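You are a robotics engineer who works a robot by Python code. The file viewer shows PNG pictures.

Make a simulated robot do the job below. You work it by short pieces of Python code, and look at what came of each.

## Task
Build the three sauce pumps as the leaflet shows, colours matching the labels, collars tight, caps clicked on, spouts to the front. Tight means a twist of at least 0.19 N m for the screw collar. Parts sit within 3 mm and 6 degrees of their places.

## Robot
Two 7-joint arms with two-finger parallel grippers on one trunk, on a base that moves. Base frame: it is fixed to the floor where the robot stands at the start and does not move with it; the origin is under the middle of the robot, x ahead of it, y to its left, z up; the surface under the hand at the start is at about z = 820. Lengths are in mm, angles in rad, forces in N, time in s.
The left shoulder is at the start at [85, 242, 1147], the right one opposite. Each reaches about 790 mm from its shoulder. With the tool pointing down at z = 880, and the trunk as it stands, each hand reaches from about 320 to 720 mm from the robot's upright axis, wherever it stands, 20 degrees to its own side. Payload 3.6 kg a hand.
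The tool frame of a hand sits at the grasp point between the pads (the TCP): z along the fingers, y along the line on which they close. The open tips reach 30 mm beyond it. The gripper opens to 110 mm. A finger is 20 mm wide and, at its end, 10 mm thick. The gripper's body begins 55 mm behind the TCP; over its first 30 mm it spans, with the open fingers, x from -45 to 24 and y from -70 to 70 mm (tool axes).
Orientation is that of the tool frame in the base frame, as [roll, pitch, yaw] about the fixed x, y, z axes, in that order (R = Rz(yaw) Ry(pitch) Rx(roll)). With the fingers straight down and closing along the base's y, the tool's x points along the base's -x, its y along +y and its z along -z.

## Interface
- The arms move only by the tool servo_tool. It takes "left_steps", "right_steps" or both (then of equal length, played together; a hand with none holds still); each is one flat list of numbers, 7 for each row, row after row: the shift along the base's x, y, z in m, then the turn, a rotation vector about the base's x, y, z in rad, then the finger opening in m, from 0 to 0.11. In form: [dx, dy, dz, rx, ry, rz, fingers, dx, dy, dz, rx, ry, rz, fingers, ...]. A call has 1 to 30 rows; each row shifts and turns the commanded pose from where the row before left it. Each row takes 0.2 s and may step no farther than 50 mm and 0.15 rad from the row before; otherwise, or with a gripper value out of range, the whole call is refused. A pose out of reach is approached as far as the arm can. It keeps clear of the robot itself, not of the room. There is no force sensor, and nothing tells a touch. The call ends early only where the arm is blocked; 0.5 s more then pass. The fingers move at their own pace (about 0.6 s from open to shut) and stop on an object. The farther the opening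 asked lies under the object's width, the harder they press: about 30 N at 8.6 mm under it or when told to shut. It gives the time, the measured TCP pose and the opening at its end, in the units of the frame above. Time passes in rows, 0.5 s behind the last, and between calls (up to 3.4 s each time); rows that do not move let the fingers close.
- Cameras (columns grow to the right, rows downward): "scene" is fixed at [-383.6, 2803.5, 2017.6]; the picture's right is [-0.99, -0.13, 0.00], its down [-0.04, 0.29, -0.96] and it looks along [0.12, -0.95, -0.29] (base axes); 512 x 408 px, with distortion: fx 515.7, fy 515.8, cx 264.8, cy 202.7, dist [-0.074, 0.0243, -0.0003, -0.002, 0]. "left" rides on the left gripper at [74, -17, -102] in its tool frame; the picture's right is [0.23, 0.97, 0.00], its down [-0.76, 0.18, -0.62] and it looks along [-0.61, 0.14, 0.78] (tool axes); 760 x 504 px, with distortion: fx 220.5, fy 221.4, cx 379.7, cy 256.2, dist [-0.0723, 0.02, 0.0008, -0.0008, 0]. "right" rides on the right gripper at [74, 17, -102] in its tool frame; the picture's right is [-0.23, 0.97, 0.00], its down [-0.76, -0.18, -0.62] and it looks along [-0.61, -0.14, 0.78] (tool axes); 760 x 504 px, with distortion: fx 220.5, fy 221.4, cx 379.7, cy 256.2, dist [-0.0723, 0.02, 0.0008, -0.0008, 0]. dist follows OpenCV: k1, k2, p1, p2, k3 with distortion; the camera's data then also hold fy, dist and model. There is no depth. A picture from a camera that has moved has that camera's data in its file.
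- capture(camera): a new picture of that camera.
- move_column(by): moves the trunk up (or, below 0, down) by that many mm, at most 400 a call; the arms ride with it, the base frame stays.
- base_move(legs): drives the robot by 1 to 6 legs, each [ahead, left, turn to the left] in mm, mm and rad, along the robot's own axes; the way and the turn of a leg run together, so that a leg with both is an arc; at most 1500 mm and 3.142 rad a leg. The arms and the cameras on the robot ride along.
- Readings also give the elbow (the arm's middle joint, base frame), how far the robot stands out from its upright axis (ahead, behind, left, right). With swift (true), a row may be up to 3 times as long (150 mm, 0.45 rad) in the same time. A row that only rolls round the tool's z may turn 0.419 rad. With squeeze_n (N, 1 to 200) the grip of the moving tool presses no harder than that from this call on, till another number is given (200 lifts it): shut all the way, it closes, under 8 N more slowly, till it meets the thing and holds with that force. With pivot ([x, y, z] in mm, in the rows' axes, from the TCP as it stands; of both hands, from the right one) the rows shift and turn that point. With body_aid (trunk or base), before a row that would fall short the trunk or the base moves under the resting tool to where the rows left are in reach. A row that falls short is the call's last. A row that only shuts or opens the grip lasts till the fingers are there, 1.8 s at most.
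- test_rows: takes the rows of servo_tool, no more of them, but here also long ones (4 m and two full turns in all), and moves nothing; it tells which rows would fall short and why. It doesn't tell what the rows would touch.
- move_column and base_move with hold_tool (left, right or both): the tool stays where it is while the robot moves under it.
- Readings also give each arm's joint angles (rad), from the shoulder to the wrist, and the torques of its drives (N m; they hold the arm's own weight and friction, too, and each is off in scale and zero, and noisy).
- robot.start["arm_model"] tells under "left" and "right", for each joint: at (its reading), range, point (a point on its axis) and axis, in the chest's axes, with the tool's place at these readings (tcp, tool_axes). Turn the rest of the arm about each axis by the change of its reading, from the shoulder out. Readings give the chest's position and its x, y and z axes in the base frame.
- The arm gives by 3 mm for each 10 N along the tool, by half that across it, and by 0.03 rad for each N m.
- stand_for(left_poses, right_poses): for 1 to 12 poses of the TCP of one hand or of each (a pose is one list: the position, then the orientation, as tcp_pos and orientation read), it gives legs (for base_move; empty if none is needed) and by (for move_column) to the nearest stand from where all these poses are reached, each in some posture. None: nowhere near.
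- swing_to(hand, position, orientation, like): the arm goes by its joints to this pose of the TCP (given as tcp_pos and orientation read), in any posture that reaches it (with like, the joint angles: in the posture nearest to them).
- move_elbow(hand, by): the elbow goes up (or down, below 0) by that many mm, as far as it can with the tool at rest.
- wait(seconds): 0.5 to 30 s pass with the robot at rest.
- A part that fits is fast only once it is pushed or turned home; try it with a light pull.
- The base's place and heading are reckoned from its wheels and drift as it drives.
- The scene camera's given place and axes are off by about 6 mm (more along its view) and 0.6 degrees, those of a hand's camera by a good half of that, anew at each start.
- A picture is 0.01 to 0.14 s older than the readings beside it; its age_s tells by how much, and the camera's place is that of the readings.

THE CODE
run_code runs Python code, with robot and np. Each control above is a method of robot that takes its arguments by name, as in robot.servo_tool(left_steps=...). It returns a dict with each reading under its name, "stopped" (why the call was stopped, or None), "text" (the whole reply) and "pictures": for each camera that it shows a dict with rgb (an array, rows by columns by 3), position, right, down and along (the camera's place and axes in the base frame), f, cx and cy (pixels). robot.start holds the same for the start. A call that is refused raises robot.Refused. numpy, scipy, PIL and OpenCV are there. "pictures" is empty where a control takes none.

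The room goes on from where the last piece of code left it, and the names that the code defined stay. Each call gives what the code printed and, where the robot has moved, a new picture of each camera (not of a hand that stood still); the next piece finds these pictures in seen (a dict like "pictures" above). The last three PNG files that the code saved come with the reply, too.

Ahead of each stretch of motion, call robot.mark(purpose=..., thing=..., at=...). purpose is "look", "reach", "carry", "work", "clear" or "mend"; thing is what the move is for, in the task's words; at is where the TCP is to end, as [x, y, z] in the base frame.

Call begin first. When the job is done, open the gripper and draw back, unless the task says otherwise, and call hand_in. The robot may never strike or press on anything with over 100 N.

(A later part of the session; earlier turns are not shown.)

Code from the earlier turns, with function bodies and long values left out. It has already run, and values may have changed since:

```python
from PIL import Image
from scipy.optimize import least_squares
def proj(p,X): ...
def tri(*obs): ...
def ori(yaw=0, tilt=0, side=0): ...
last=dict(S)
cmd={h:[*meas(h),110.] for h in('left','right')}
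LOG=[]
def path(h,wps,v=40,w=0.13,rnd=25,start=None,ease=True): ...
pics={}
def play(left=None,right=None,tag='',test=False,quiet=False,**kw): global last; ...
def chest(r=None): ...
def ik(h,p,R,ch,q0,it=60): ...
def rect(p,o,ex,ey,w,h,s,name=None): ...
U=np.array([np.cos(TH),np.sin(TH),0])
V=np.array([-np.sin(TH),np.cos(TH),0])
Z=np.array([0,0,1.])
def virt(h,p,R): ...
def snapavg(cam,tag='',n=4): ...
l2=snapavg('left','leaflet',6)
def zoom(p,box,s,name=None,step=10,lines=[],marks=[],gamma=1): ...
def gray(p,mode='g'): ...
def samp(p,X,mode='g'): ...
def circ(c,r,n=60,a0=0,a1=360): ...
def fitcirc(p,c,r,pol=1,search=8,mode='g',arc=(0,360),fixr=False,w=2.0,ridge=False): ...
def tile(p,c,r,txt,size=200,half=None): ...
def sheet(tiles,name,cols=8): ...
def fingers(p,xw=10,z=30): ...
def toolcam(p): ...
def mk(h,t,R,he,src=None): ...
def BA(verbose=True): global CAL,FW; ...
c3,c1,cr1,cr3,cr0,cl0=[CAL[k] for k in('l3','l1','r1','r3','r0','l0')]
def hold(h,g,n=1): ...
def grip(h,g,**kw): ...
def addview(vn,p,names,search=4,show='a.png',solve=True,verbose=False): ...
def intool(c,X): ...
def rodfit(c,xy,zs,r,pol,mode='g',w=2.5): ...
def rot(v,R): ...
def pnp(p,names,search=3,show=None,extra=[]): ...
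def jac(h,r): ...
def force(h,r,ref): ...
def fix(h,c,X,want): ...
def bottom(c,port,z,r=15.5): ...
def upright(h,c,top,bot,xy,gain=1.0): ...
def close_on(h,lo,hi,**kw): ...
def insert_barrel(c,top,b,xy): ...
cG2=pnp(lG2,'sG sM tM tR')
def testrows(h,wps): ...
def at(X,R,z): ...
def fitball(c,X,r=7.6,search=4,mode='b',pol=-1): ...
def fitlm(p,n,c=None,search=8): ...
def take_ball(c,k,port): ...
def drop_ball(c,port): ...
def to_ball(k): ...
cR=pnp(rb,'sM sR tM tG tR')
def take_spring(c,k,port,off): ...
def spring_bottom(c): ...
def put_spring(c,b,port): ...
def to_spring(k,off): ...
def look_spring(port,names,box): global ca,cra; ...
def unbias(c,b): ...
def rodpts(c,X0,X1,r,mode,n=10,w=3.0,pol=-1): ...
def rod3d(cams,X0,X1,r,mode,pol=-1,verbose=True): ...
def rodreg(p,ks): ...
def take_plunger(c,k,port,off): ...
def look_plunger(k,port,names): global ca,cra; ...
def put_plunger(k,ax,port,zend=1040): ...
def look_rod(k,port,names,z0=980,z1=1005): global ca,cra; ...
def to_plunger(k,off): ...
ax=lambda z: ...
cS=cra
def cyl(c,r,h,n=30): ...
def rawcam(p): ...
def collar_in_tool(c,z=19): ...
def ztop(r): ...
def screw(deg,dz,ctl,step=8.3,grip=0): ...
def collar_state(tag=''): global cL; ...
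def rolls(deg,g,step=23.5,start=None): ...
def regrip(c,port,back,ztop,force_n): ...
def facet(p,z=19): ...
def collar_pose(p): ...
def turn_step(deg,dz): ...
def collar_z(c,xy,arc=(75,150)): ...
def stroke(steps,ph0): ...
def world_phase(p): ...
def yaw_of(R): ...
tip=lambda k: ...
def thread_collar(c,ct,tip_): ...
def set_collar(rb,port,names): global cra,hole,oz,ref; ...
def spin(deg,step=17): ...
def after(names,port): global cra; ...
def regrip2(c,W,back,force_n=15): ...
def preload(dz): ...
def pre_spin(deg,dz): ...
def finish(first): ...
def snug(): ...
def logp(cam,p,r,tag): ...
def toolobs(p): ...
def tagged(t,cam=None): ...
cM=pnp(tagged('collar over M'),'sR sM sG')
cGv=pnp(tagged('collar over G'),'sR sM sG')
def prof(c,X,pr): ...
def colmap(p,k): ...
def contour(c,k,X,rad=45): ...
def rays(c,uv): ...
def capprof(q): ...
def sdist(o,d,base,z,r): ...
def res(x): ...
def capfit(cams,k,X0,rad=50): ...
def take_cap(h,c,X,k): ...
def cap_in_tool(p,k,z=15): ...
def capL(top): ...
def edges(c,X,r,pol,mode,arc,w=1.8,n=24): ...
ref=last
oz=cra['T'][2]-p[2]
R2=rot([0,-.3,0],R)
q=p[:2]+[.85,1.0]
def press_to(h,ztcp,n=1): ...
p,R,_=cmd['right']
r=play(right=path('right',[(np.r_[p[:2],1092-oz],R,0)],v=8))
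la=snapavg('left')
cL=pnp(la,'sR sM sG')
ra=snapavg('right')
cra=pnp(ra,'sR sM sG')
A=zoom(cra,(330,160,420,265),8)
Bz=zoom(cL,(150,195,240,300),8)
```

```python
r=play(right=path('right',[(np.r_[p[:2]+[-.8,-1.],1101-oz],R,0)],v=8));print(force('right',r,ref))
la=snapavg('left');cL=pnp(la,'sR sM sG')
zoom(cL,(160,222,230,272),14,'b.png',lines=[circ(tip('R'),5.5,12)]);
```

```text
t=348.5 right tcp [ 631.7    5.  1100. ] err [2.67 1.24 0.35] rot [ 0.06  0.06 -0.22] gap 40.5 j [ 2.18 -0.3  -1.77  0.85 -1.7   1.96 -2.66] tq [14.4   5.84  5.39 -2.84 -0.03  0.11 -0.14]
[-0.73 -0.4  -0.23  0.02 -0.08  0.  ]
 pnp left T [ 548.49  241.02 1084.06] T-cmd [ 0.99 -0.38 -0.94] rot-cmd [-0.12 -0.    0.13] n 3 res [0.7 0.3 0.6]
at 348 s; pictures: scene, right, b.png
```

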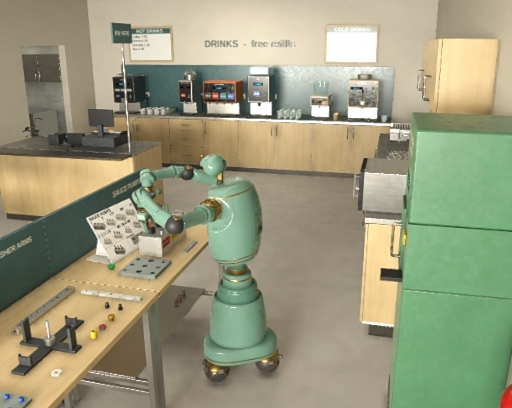

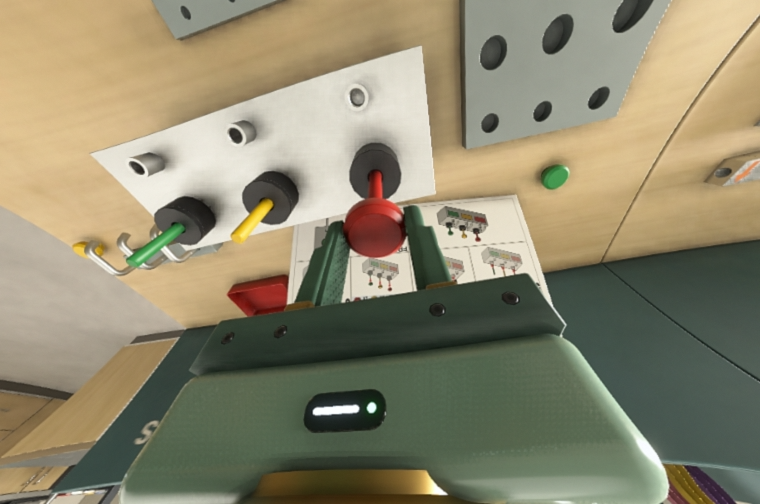

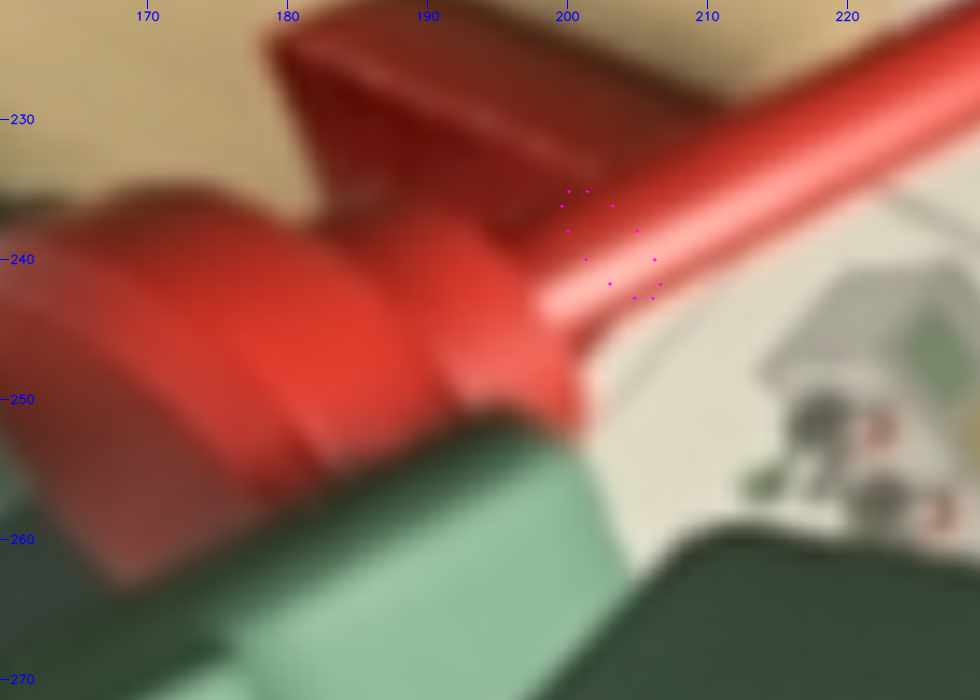

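```python
c2_=rawcam(l2);cr1=CAL['r1']
# leaflet corners from the close left view and others
cBL=tri((c2_,598,46),(cr1,592,183),(CAL['l1'],398,235));cBR=tri((c2_,241,37),(cr1,421,206)) 
cTL=tri((c2_,546.5,306.5),(cr1,656,308),(cGv,734,377));print(cBL,cBR,cTL)
BLp,TLp=cBL[0],cTL[0];up=(TLp-BLp);Hh=np.linalg.norm(up);up/=Hh;rt=np.cross(up,Z);rt/=np.linalg.norm(rt);print(up,rt,Hh)
cands=[x for x in LOG if x['cam']=='right' and 'cmd' in x and abs(x['tcp'][2]-998)<8]
P8=BLp+rt*370+up*150;best=[]
for i,x in enumerate(cands):
    c=rawcam(x);uv=proj(c,[P8,P8+up*10,P8+rt*10])
    if 30<uv[0,0]<730 and 30<uv[0,1]<260: best.append((round(np.linalg.norm(uv[1]-uv[0]),1),round(np.linalg.norm(uv[2]-uv[0]),1),i,uv[0].round()))
best.sort(key=lambda a:-a[0]*a[1]);print(best[:8])
sheet([rect(rawcam(cands[b[2]]),BLp+rt*315+up*205,rt,-up,115,110,6) for b in best[:4]],'a.png',2)
```

```text
(array([799.72, 216.27, 820.79]), [2.4, 1.5, 1.0]) (array([ 707.22, -196.71,  827.25]), [9.4, 9.4]) (array([ 935.83,  175.09, 1085.13]), [1.3, 1.4, 2.2])
[ 0.45 -0.14  0.88] [-0.29 -0.96  0.  ] 300.16161002518487
[(np.float64(28.3), np.float64(19.8), 33, array([603.,  82.])), (np.float64(19.7), np.float64(23.3), 13, array([ 90., 191.])), (np.float64(23.8), np.float64(10.0), 18, array([658., 190.])), (np.float64(14.0), np.float64(15.5), 23, array([138., 249.])), (np.float64(13.4), np.float64(14.9), 6, array([144., 246.]))]
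at 348 s; pictures: a.png
```

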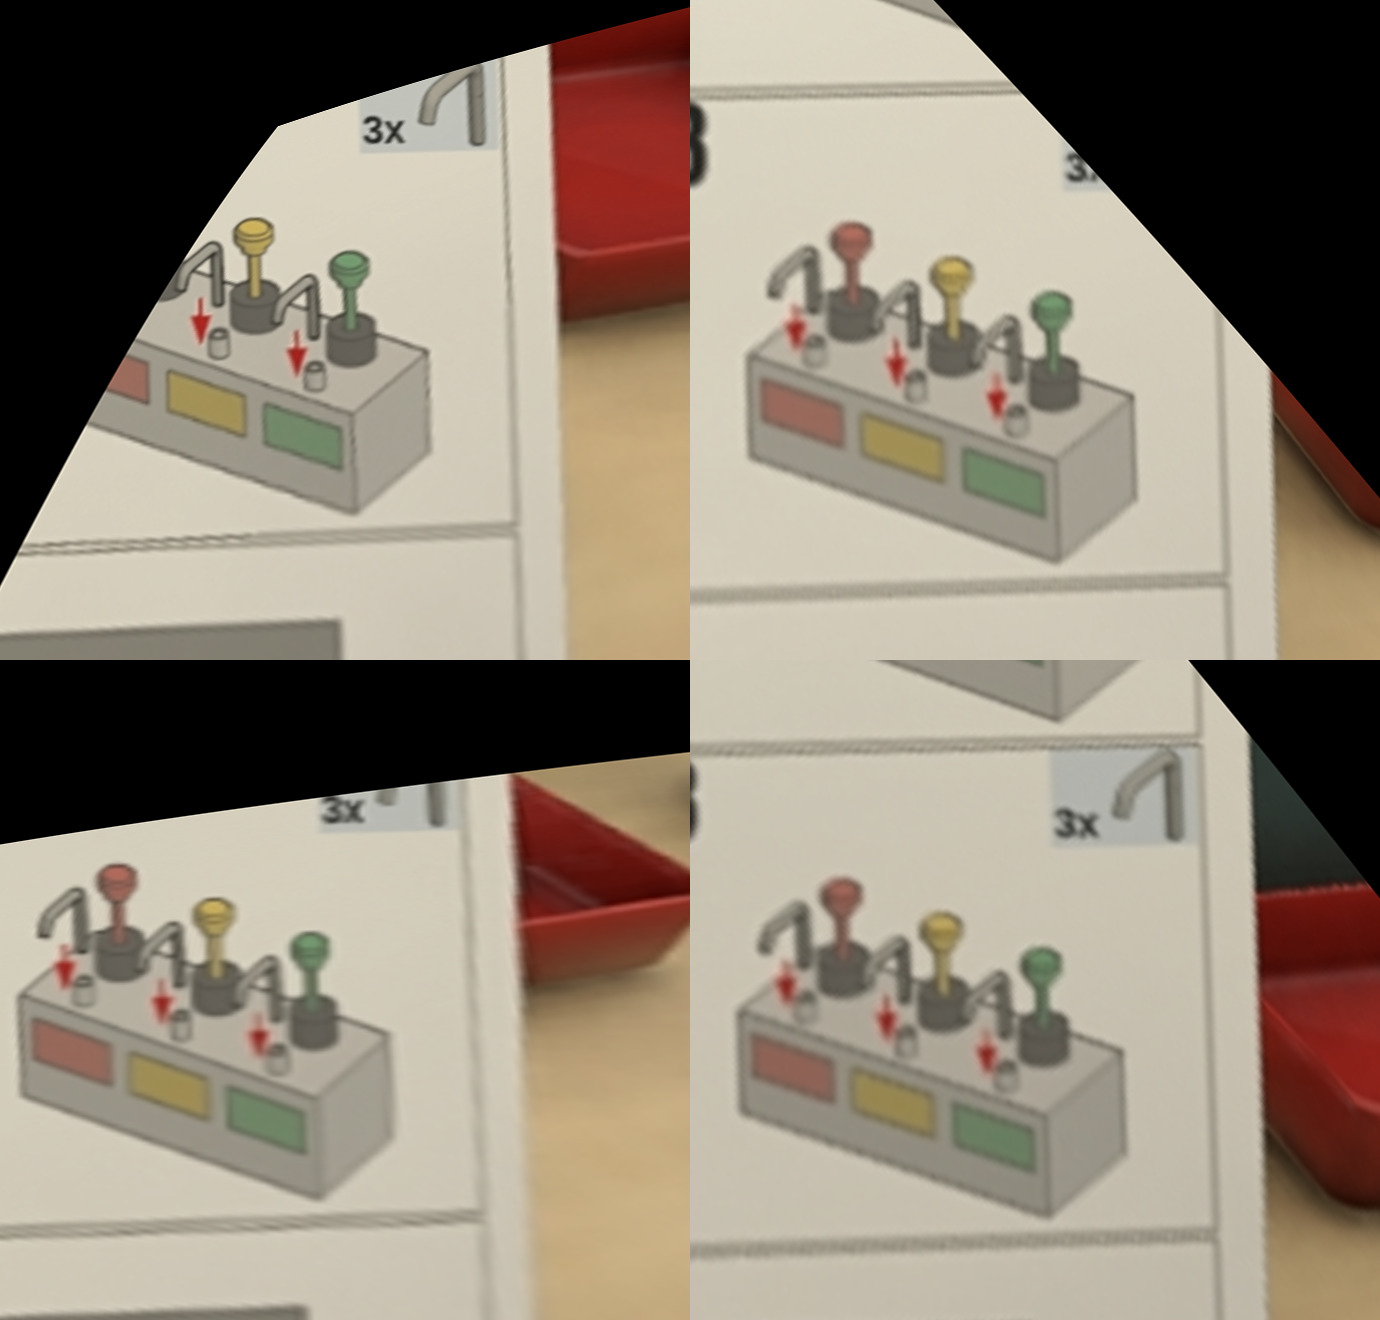

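```python
print('housing corner',tri((CAL['l5'],465.5,85.3),(CAL['lG'],660,153.5),(cM,577,41),(cR,453,22.5)))
cb8=rawcam(cands[33]);im=rect(cb8,BLp+rt*345+up*175,rt,-up,48,58,22,'a.png')
P7=BLp+rt*270+up*150;best=[]
for i,x in enumerate(cands):
    c=rawcam(x);uv=proj(c,[P7,P7+up*10,P7+rt*10])
    if 30<uv[0,0]<730 and 30<uv[0,1]<260: best.append((round(np.linalg.norm(uv[1]-uv[0]),1),round(np.linalg.norm(uv[2]-uv[0]),1),i,uv[0].round()))
best.sort(key=lambda a:-a[0]*a[1]);print(best[:8])
sheet([rect(rawcam(cands[b[2]]),BLp+rt*215+up*205,rt,-up,110,110,7) for b in best[:4]],'b.png',2)
```

```text
housing corner (array([545.11,  79.3 , 938.42]), [0.6, 0.6, 1.2, 0.2])
[(np.float64(37.8), np.float64(28.3), 12, array([91., 84.])), (np.float64(61.4), np.float64(15.9), 37, array([46., 60.])), (np.float64(42.0), np.float64(13.7), 38, array([ 71., 104.])), (np.float64(22.6), np.float64(19.8), 22, array([119., 166.])), (np.float64(19.6), np.float64(14.2), 26, array([617., 183.])), (np.float64(16.6), np.float64(12.9), 17, array([599., 210.])), (np.float64(16.3), np.float64(12.7), 9, array([597., 207.])), (np.float64(14.8), np.float64(12.0), 4, array([585., 221.]))]
at 348 s; pictures: a.png, b.png
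```

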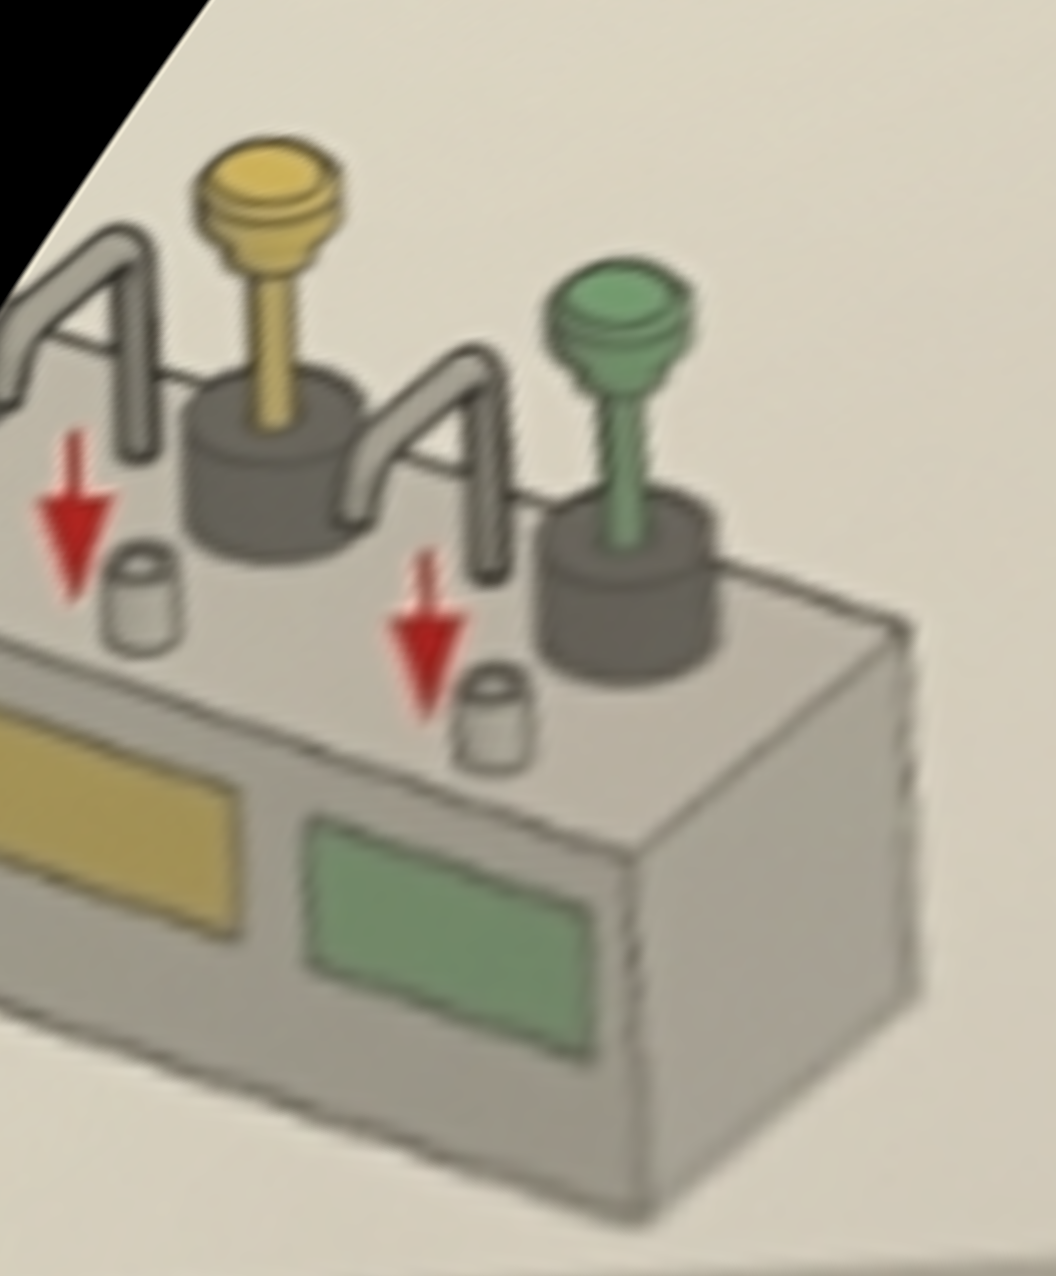

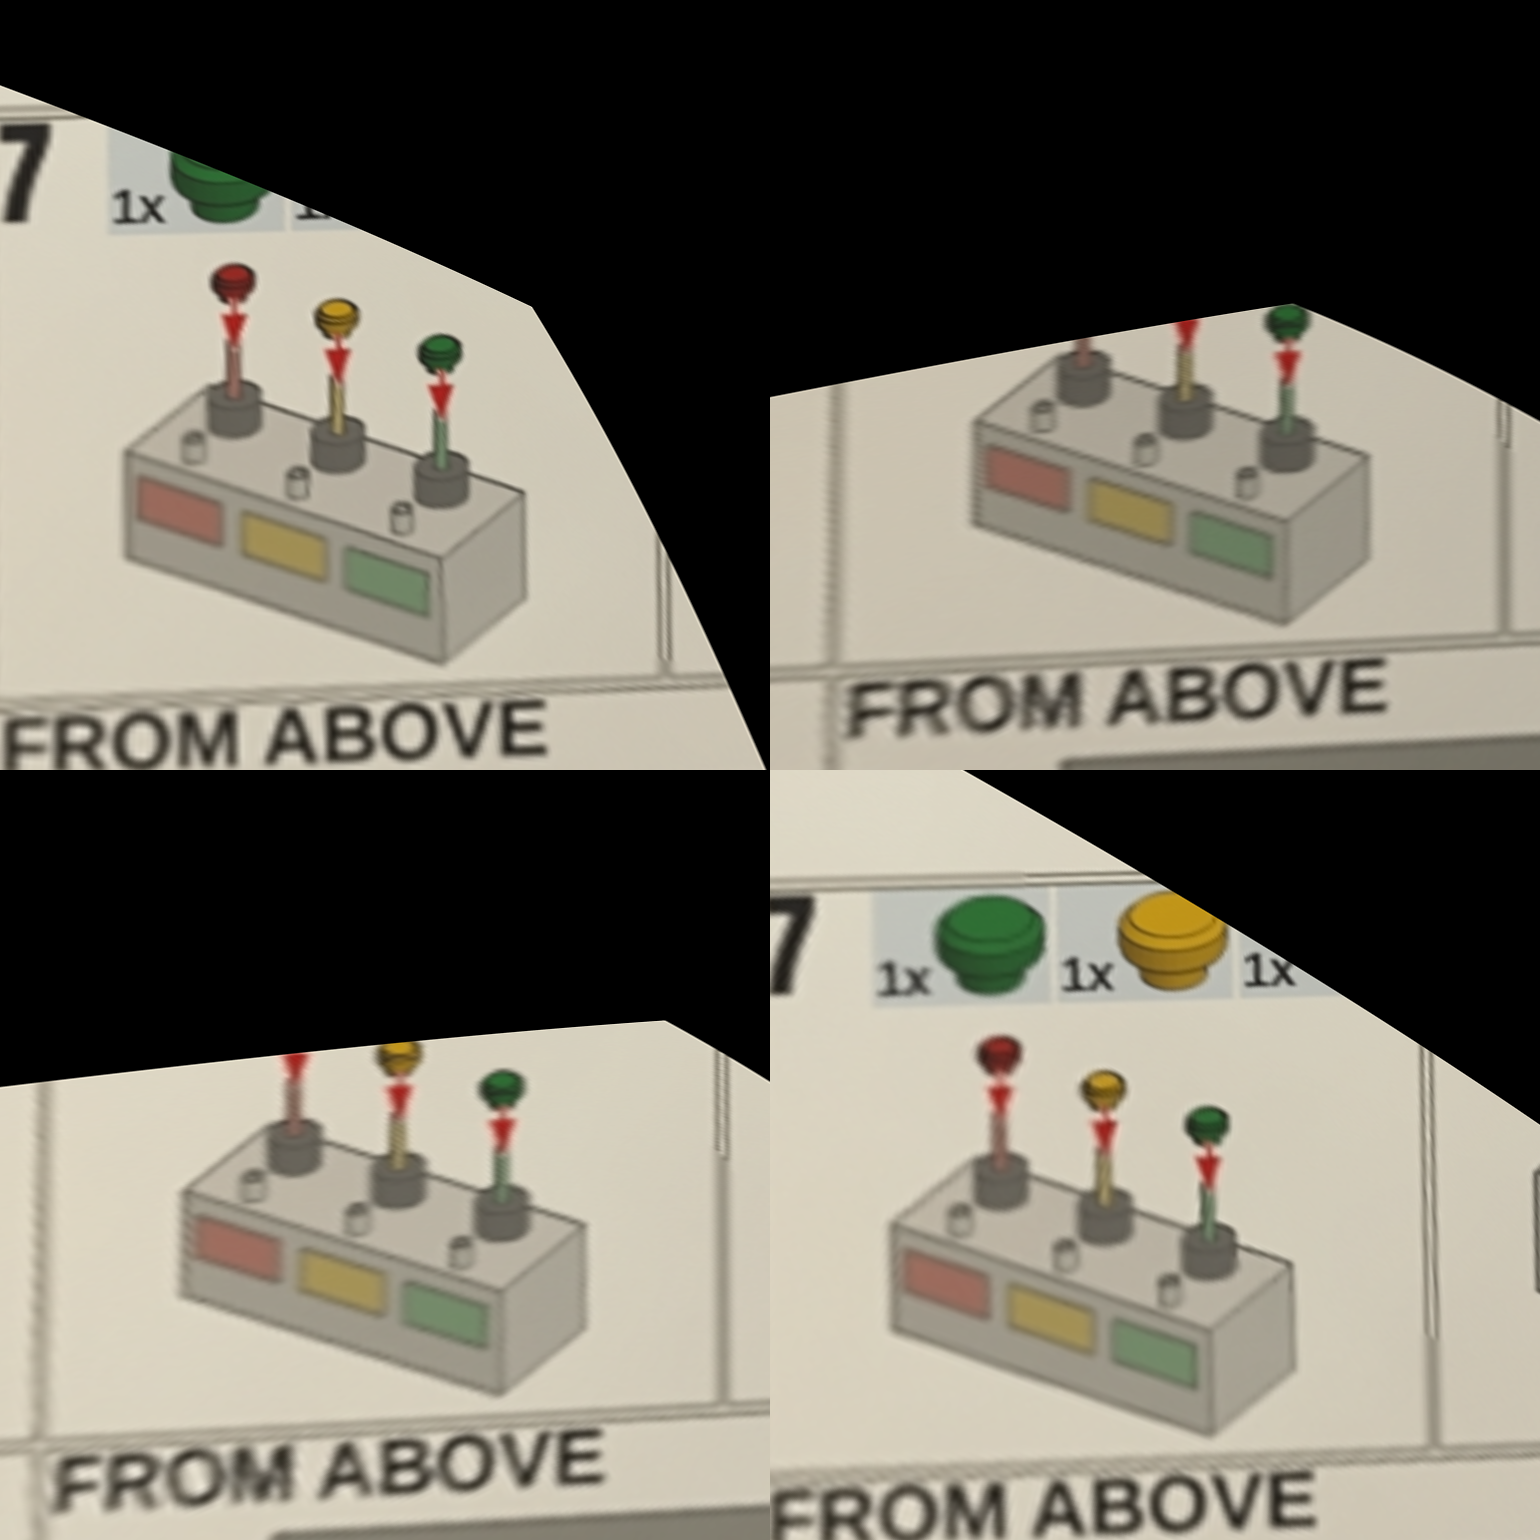

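```python
obsL=[(c2_,0,0,598,46),(c2_,1,0,241,37),(c2_,0,1,546.5,306.5),(cr1,0,0,592,183),(cr1,0,1,656,308),(CAL['l1'],0,0,398,235),(CAL['l1'],1,1,118,325),(cl0,1,1,46.3,348.3),(cGv,0,1,734,377),(cM,0,1,627.5,381),(cM,0,0,569,204.5),(cL,0,0,400.5,281)]
def frame(x):
    a,l=np.radians(x[3:5]);rt=np.array([-np.sin(a),-np.cos(a),0]);fw=np.array([np.cos(a),-np.sin(a),0]);return x[:3],rt,fw*np.sin(l)+Z*np.cos(l)
def res(x):
    o,rt,up=frame(x);return np.concatenate([proj(c,o+rt*x[5]*i+up*x[6]*j)[0]-[u,v] for c,i,j,u,v in obsL])
s=least_squares(res,[800,216,821,13,28,420,300],loss='soft_l1');print(s.x,s.fun.round(1));BLp,rt,up=frame(s.x)
im=rect(cb8,BLp+rt*345+up*175,rt,-up,70,75,14,'a.png')
im=rect(rawcam(cands[12]),BLp+rt*215+up*190,rt,-up,100,90,14,'b.png')
```

```text
[798.05 213.53 825.34  13.79  29.67 417.63 297.9 ] [ 2.1 -0.  -0.  -0.3  0.7 -0.9 -0.4  0.7  0.7  0.2 -1.3  0.3 -0.4  0.2  0.3  0.3 -0.4  2.5 -0.  -1.2 -2.2  1.5 -2.2 -0.5]
at 348 s; pictures: a.png, b.png
```

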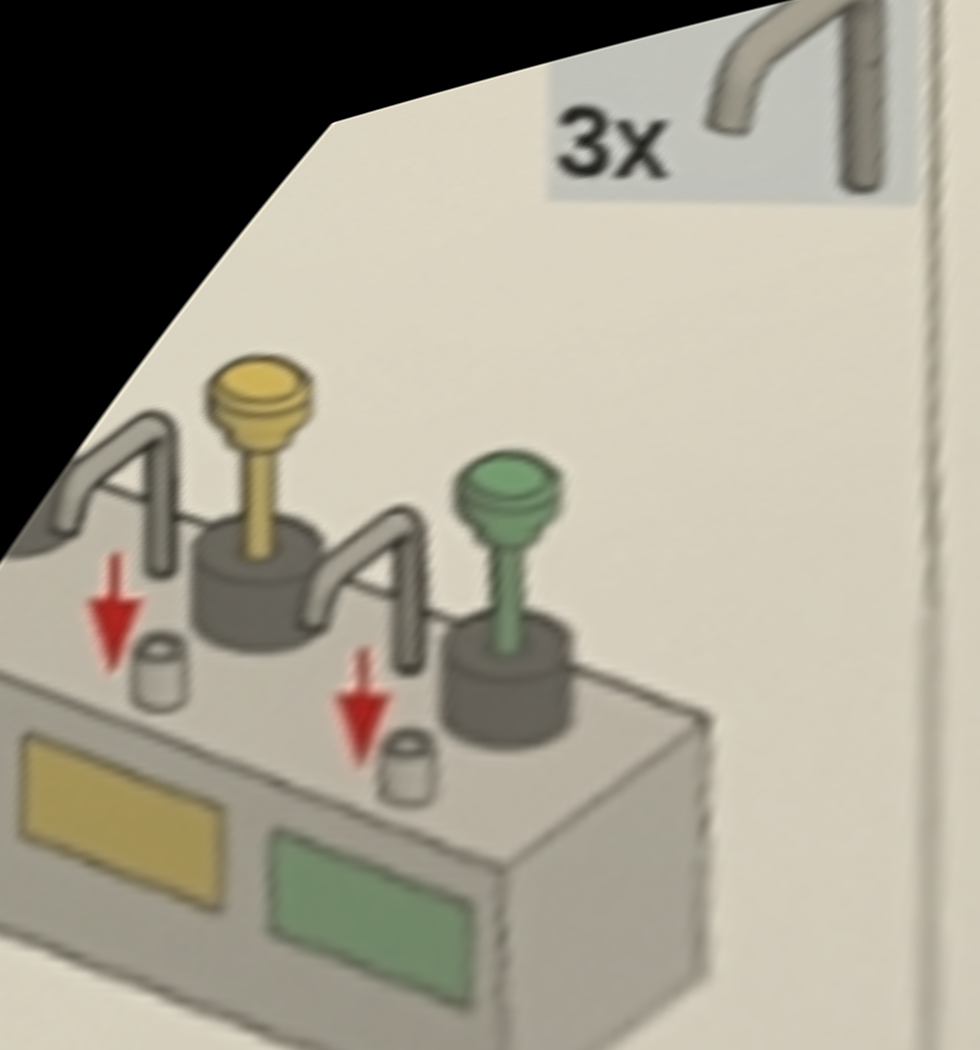

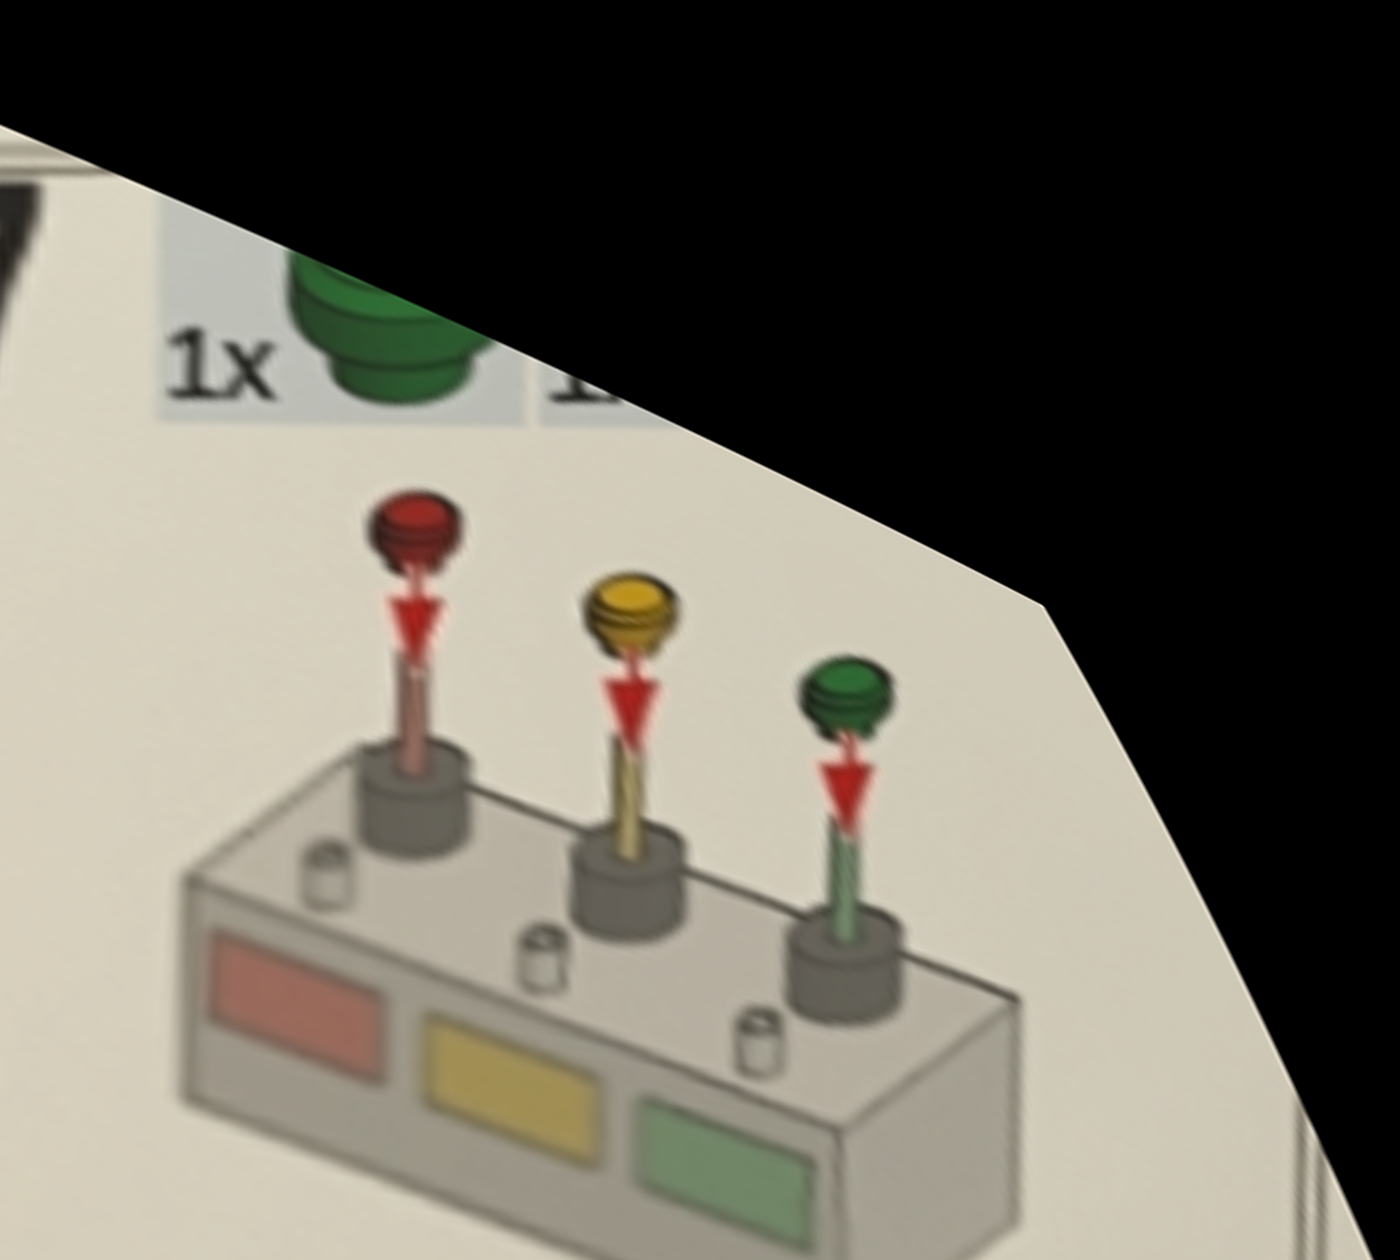

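```python
import inspect
robot.mark(purpose='work',thing='red cap',at=[631,3,1075])
r=play(right=path('right',[(np.r_[cmd['right'][0][:2],1078-oz],None,0)],v=14),quiet=True)
ref=r
print(cap_in_tool(snapavg('right'),'R'))
press_to('right',1061,3)
print(cap_in_tool(snapavg('right'),'R'))
cl=pnp(snapavg('left','lR3'),'sR sM sG')
zoom(cl,list(proj(cl,[631,3,1040])[0]-[60,60])+list(proj(cl,[631,3,1040])[0]+[60,60]),7,'a.png',lines=capL(np.array([631,3,1059.5])))
```

```text
(array([ 0.43, -0.14, 15.  ]), np.float64(16.43), 0.41)
 aim 1061.0 at 1075.0 xy [631.11   3.07] F [  0.02   0.54 -33.96] gap 40.5
(array([ 0.42, -0.1 , 15.  ]), np.float64(16.45), 0.42)
 pnp left T [ 546.29  240.78 1084.25] T-cmd [-1.21 -0.62 -0.75] rot-cmd [-0.13 -0.12  0.13] n 3 res [0.6 0.2 0.6]
at 351 s; pictures: scene, right, a.png
```

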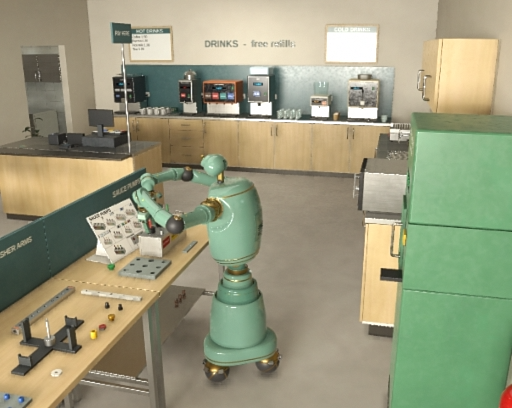

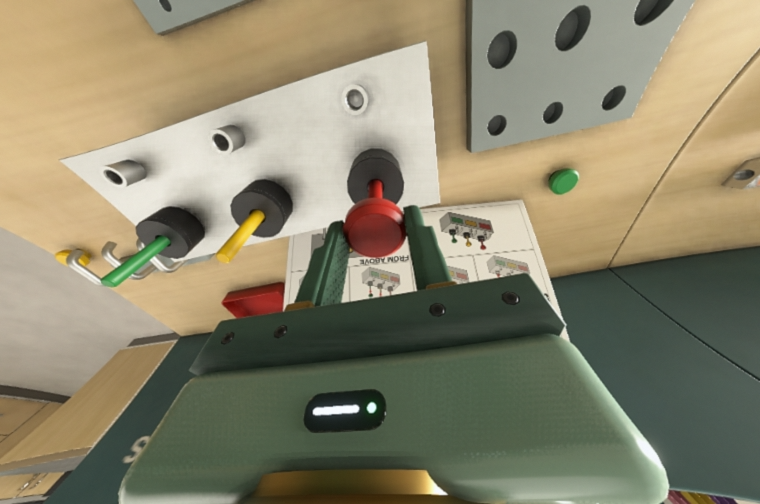

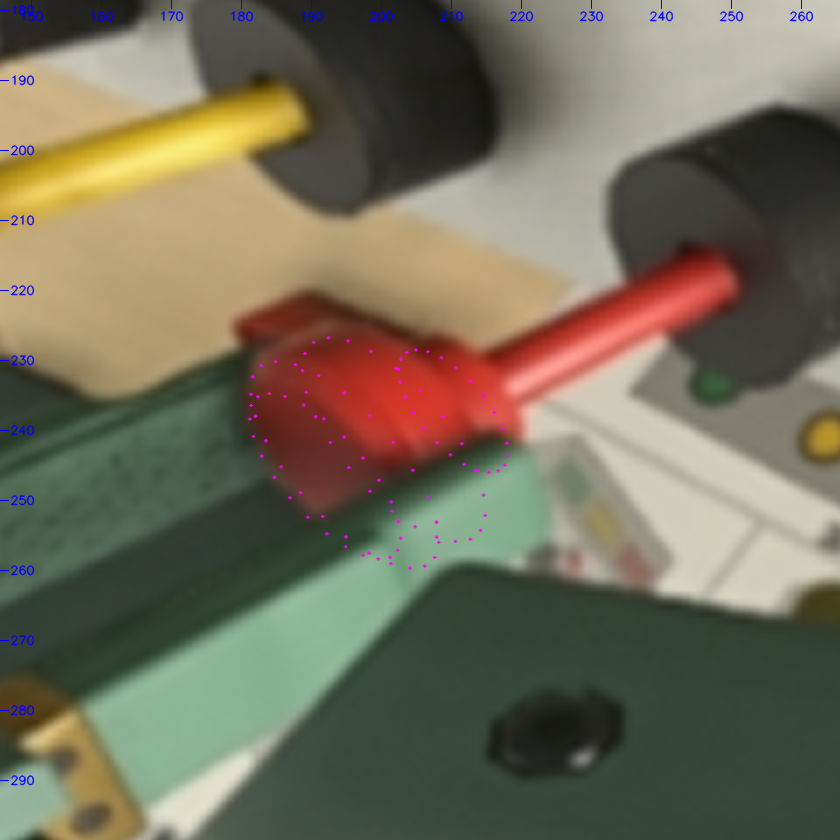

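```python
for nm in ['cG2','cGv','cS','cr3','rB','cB','rG3']:
    c=globals().get(nm)
    if c is not None: print(nm,c['cam'],np.round(c['position']),np.round(proj(c,[[640,-480,900]])))
print([(i,x['tag'],x['cam'],np.round(x['position']).tolist()) for i,x in enumerate(LOG) if x['cam']=='right' and x['position'][1]<-300])
def zat(c,X,half,s,name=None,**kw):
    u=proj(c,X)[0];return zoom(c,[u[0]-half,u[1]-half,u[0]+half,u[1]+half],s,name,**kw)
sheet([zat(globals()[nm],[640,-480,900],90,3.5,step=20) for nm in ['cG2','cGv','cS','cr3']],'a.png',2)
```

```text
cG2 left [ 528. -252. 1092.] [[139. 205.]]
cGv right [ 525. -223. 1207.] [[241. 219.]]
cS right [ 393. -428. 1172.] [[361. 285.]]
cr3 right [ 377. -382. 1193.] [[377. 276.]]
rB right [ 725. -485. 1130.] [[276.  39.]]
cB right [ 726. -480. 1131.] [[273.  44.]]
rG3 right [ 672. -263. 1098.] [[734.  19.]]
[(9, 'standby', 'right', [380.0, -385.0, 1191.0]), (12, 'hover R', 'right', [380.0, -385.0, 1191.0]), (14, 'near R', 'right', [380.0, -385.0, 1191.0]), (17, '', 'right', [380.0, -385.0, 1191.0]), (19, '', 'right', [380.0, -385.0, 1192.0]), (21, '', 'right', [379.0, -386.0, 1193.0]), (23, '', 'right', [379.0, -385.0, 1192.0]), (27, '', 'right', [378.0, -384.0, 1192.0]), (28, '', 'right', [380.0, -385.0, 1192.0]), (31, '', 'right', [380.0, -386.0, 1191.0]), (34, '', 'right', [380.0, -385.0, 1191.0]), (35, '', 'right', [379.0, -386.0, 1191.0]), (49, '', 'right', [394.0, -432.0, 1171.0]), (53, '', 'right', [394.0, -432.0, 1171.0]), (57, '', 'right', [395.0, -432.0, 1171.0]), (61, '', 'right', [394.0, -432.0, 1171.0]), (63, '', 'right', [394.0, -433.0, 1171.0]), (66, '', 'right', [394.0, -432.0, 1171.0]), (68, '', 'right', [394.0, -432.0, 1171.0]), (71, '', 'right', [396.0, -431.0, 1171.0]), (73, '', 'right', [395.0, -432.0,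 1171.0]), (75, 'above c2', 'right', [441.0, -407.0, 1001.0]), (76, 'held c2', 'right', [444.0, -410.0, 972.0]), (114, 'above c1', 'right', [403.0, -563.0, 999.0]), (131, 'B', 'right', [725.0, -485.0, 1130.0]), (132, 'above c3', 'right', [790.0, -537.0, 1000.0])]
at 351 s; pictures: a.png
```

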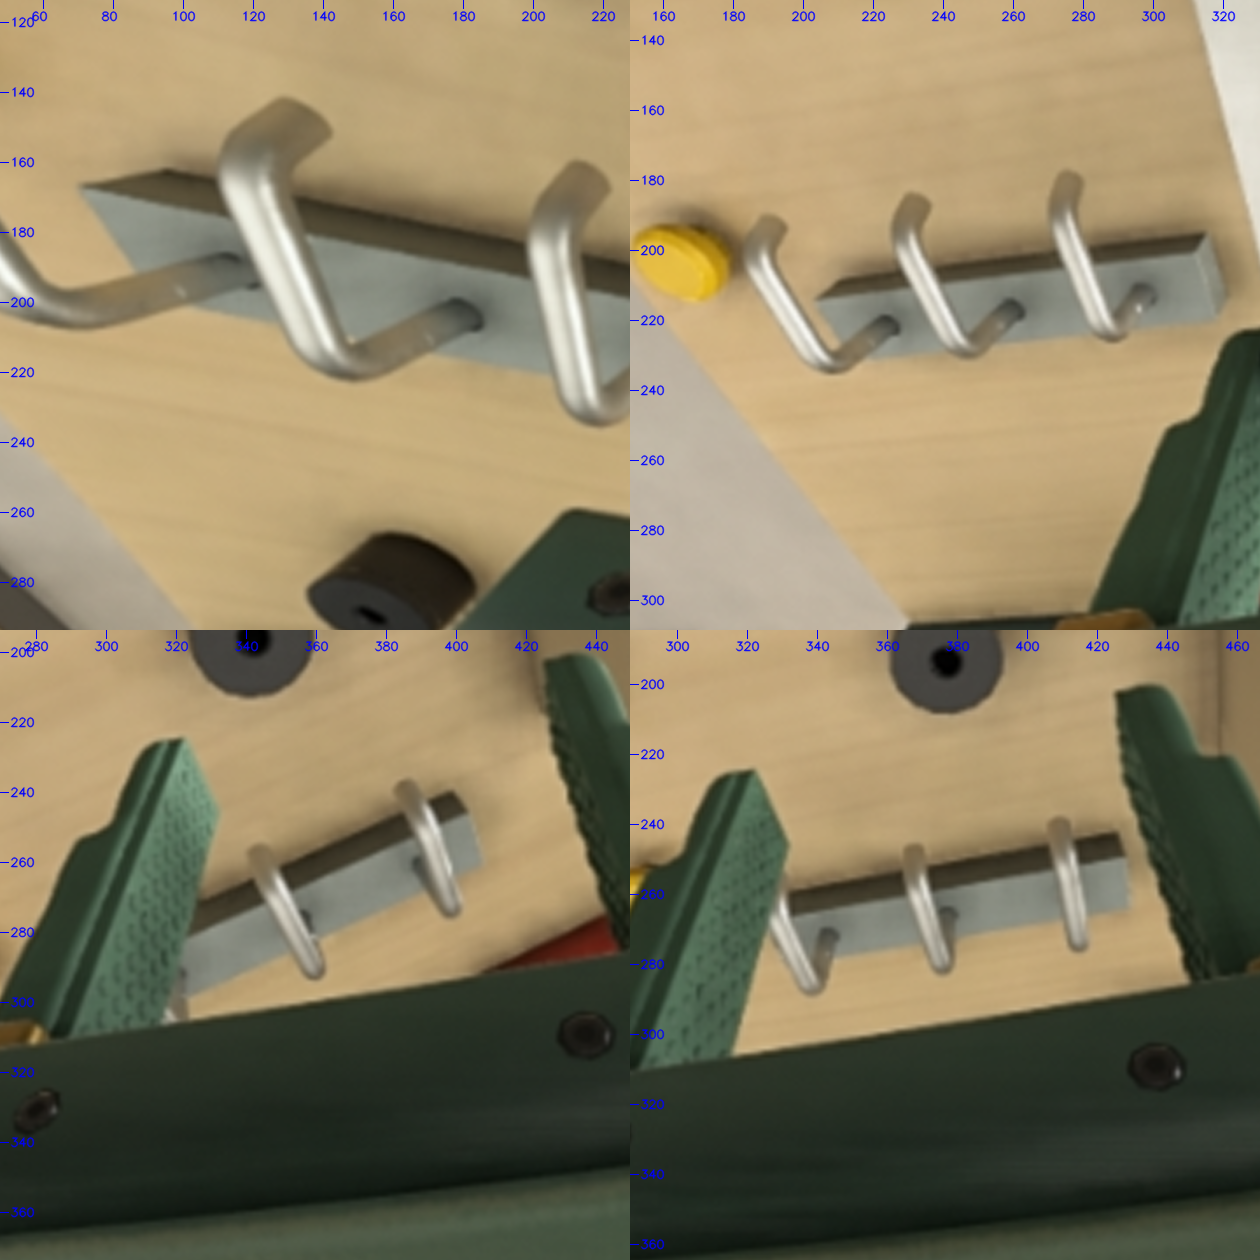

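```python
print('hole',tri((cG2,180,204),(cGv,259,217.5),(cr3,377,266)))
print('elbow',tri((cG2,149,217),(cGv,247,227),(cr3,375.5,278),(cS,359,289)))
print('bend',tri((cG2,121,164),(cGv,230,195),(cr3,368,255)))
print('out',tri((cG2,134,148),(cGv,232,187),(cr3,368,248)))
print('hole far',tri((cG2,113,192),(cGv,224,221.5),(cr3,343,271.5)))
print('hole near',tri((cGv,297,213),(cS,390,261)))
print('elbow near',tri((cG2,219,230),(cGv,288,222),(cr3,414.5,273),(cS,398.5,272)))
print('elbow far',tri((cG2,72,201),(cGv,209,231),(cr3,338,285)))
print(U,V)
sheet([zat(LOG[i] if 'T' in LOG[i] else rawcam(LOG[i]),[640,-480,900],110,2.8,step=20) for i in [75,114,76,132]],'a.png',2)
```

```text
hole (array([ 665.51, -490.3 ,  843.91]), [0.7, 0.8, 1.5])
elbow (array([ 659.9 , -490.29,  886.44]), [2.0, 1.0, 2.4, 0.8])
bend (array([ 602.3 , -483.51,  887.27]), [3.6, 0.8, 3.3])
out (array([ 593.9 , -481.03,  873.97]), [0.4, 0.9, 0.7])
hole far (array([ 655.98, -564.44,  844.48]), [2.5, 1.4, 2.4])
hole near (array([ 675.68, -416.19,  843.06]), [0.1, 0.1])
elbow near (array([ 667.89, -414.42,  889.56]), [0.9, 0.6, 1.0, 0.6])
elbow far (array([ 653.52, -569.39,  881.65]), [0.4, 0.5, 0.2])
[ 0.99 -0.12  0.  ] [0.12 0.99 0.  ]
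at 351 s; pictures: a.png
```

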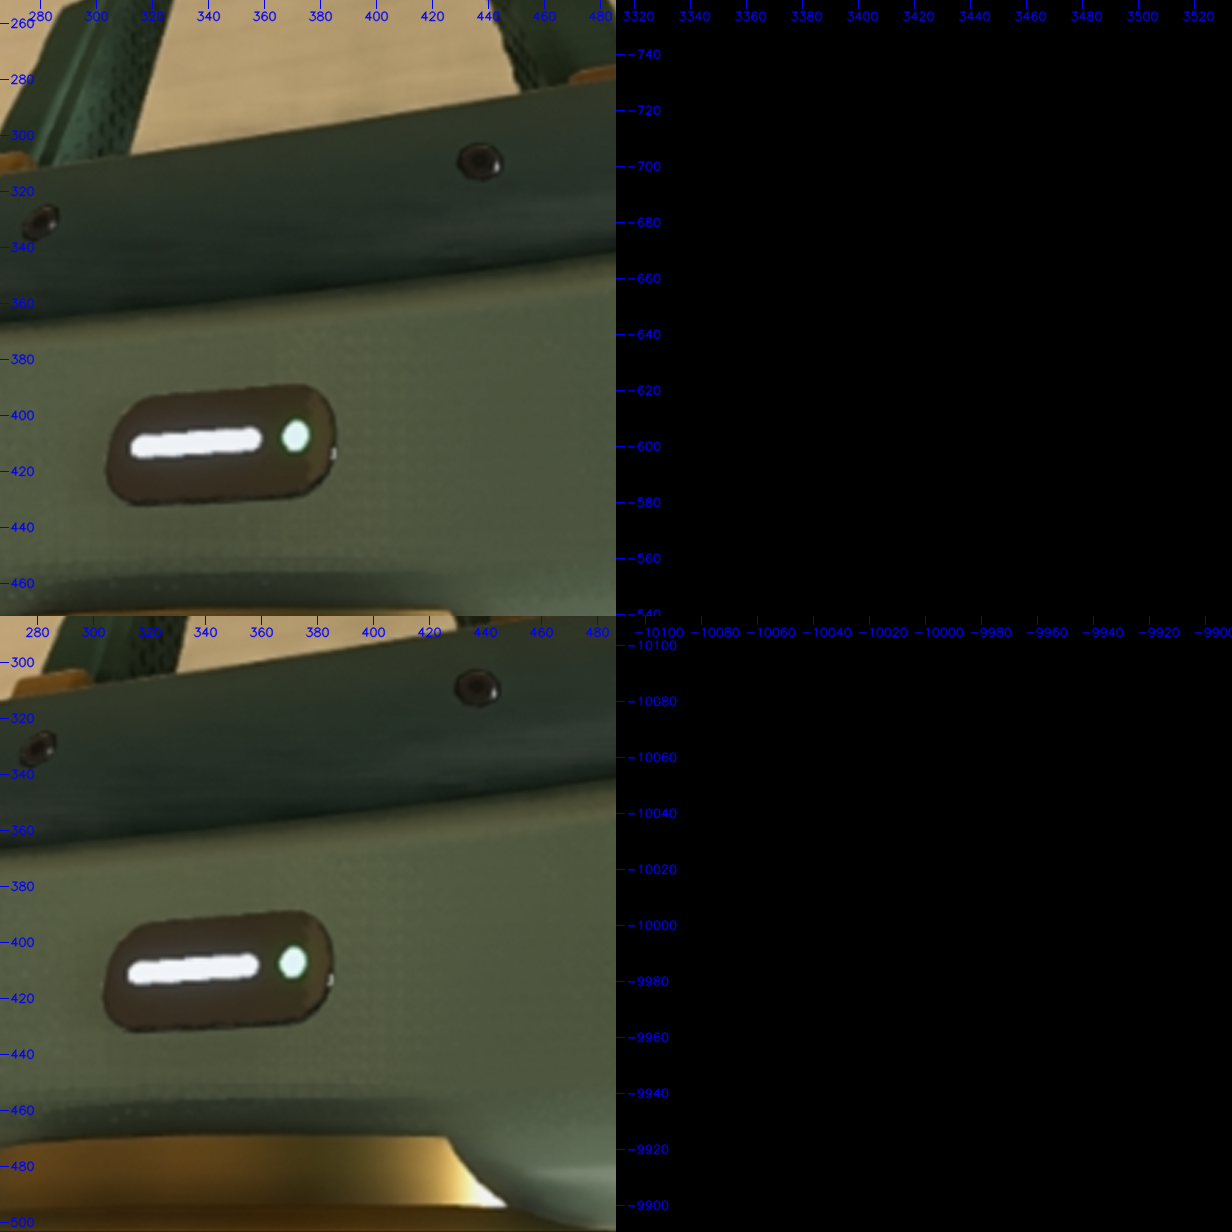

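```python
p0=cmd['right'][0].copy()
for yw in (-45,-55,-62):
    wps=[(np.r_[p0[:2],1112],cmd['right'][1]),([600,-300,1100],ori(-25)),([596,-560,980],ori(yw+8)),([595.7,-657.1,885],ori(yw)),([595.7,-657.1,858],ori(yw))]
    print(yw,testrows('right',wps))
    q=last['right_joint angles']
    for w in wps:
        q,e1,e2,el=ik('right',w[0],w[1],chest(),q);print('   ',np.round(q,2),round(e1,1),round(e2,1),np.round(el))
```

```text
-45 every row is in reach
    [ 2.2  -0.31 -1.76  0.82 -1.7   2.   -2.7 ] 0.0 0.0 [ 449. -221. 1269.]
    [ 2.26  0.63 -1.84  1.66 -1.79  1.94 -2.47] 0.0 0.0 [ 392. -500. 1274.]
    [ 2.05  1.08 -1.94  1.44 -1.98  1.8  -2.84] 0.0 0.0 [ 309. -593. 1189.]
    [ 1.75  1.05 -1.86  1.04 -1.89  1.58 -2.97] 0.0 0.0 [ 323. -588. 1142.]
    [ 1.68  1.03 -1.84  1.01 -1.86  1.51 -2.96] 0.0 0.0 [ 327. -585. 1128.]
-55 every row is in reach
    [ 2.2  -0.31 -1.76  0.82 -1.7   2.   -2.7 ] 0.0 0.0 [ 449. -221. 1269.]
    [ 2.26  0.63 -1.84  1.66 -1.79  1.94 -2.47] 0.0 0.0 [ 392. -500. 1274.]
    [ 2.02  1.09 -1.9   1.44 -2.    1.81 -2.68] 0.0 0.0 [ 309. -593. 1186.]
    [ 1.74  1.06 -1.83  1.04 -1.91  1.59 -2.8 ] 0.0 0.0 [ 322. -589. 1139.]
    [ 1.66  1.04 -1.81  1.01 -1.89  1.53 -2.78] 0.0 0.0 [ 326. -585. 1126.]
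-62 every row is in reach
    [ 2.2  -0.31 -1.76  0.82 -1.7   2.   -2.7 ] 0.0 0.0 [ 449. -221. 1269.]
    [ 2.26  0.63 -1.84  1.66 -1.79  1.94 -2.47] 0.0 0.0 [ 392. -500. 1274.]
    [ 2.01  1.09 -1.88  1.44 -2.02  1.82 -2.56] 0.0 0.0 [ 309. -593. 1184.]
    [ 1.73  1.06 -1.81  1.04 -1.92  1.6  -2.68] 0.0 0.0 [ 322. -589. 1138.]
    [ 1.65  1.04 -1.79  1.01 -1.9   1.53 -2.66] 0.0 0.0 [ 326. -585. 1125.]
at 351 s; pictures: scene
```

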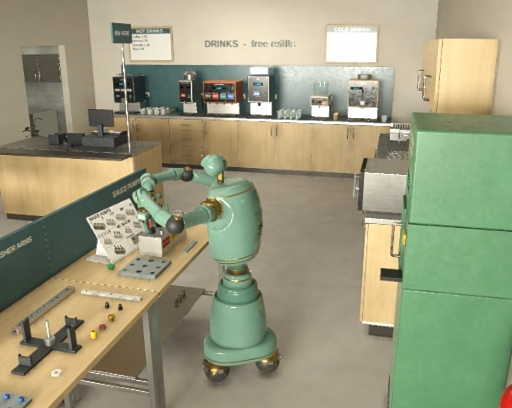

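```python
cRcap=pnp(snapavg('right','rcap'),'sR sM sG')
p0=cmd['right'][0].copy();Rr=cmd['right'][1]
robot.mark(purpose='clear',thing='red cap',at=[p0[0],p0[1],1112])
r=play(right=[(np.r_[p0[:2],1067],Rr,0),(np.r_[p0[:2],1073.5],Rr,0),(np.r_[p0[:2],1073.5],Rr,54)],quiet=True)
print('gap',r['right_finger_gap']);assert r['right_finger_gap']>48
robot.mark(purpose='reach',thing='yellow cap',at=[595.7,-657.1,885])
r=play(right=path('right',[(np.r_[p0[:2],1118],Rr,54),([605,-300,1105],ori(-25),54),([597,-610,975],ori(-52),54),([595.7,-657.1,915],ori(-55),54),([595.7,-657.1,885],ori(-55),54)],v=42,rnd=22))
c=rawcam(snapavg('right','above Y'))
X,rr,e=fitcirc(c,[595.7,-657.1,844],16.3,-1,6,'g');print(X,rr,e,intool(c,X),c['T']-cmd['right'][0])
zat(c,X,50,8,'a.png',lines=capL(X));None
```

```text
pnp right T [ 630.97    2.28 1074.18] T-cmd [ 1.94 -1.48 14.53] rot-cmd [ 0.41 -0.44 -0.29] n 3 res [0.9 0.6 1. ]
gap 54.4
 t=356.0 right tcp [ 595.5 -654.6  885.1] err [-0.2  2.5  0.1] rot [-0.18  0.26  0.19] gap 54.4 j [ 1.84  1.05 -2.    1.06 -1.8   1.53 -2.77] tq [12.65  0.69  6.16 -1.31 -0.1   0.05 -0.11]
[ 598.29 -659.36  844.  ] 16.654578937595662 0.42889120914078904 [-3.23 -1.66 40.79] [ 2.29  1.46 -0.22]
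at 356 s; pictures: scene, right, a.png
```

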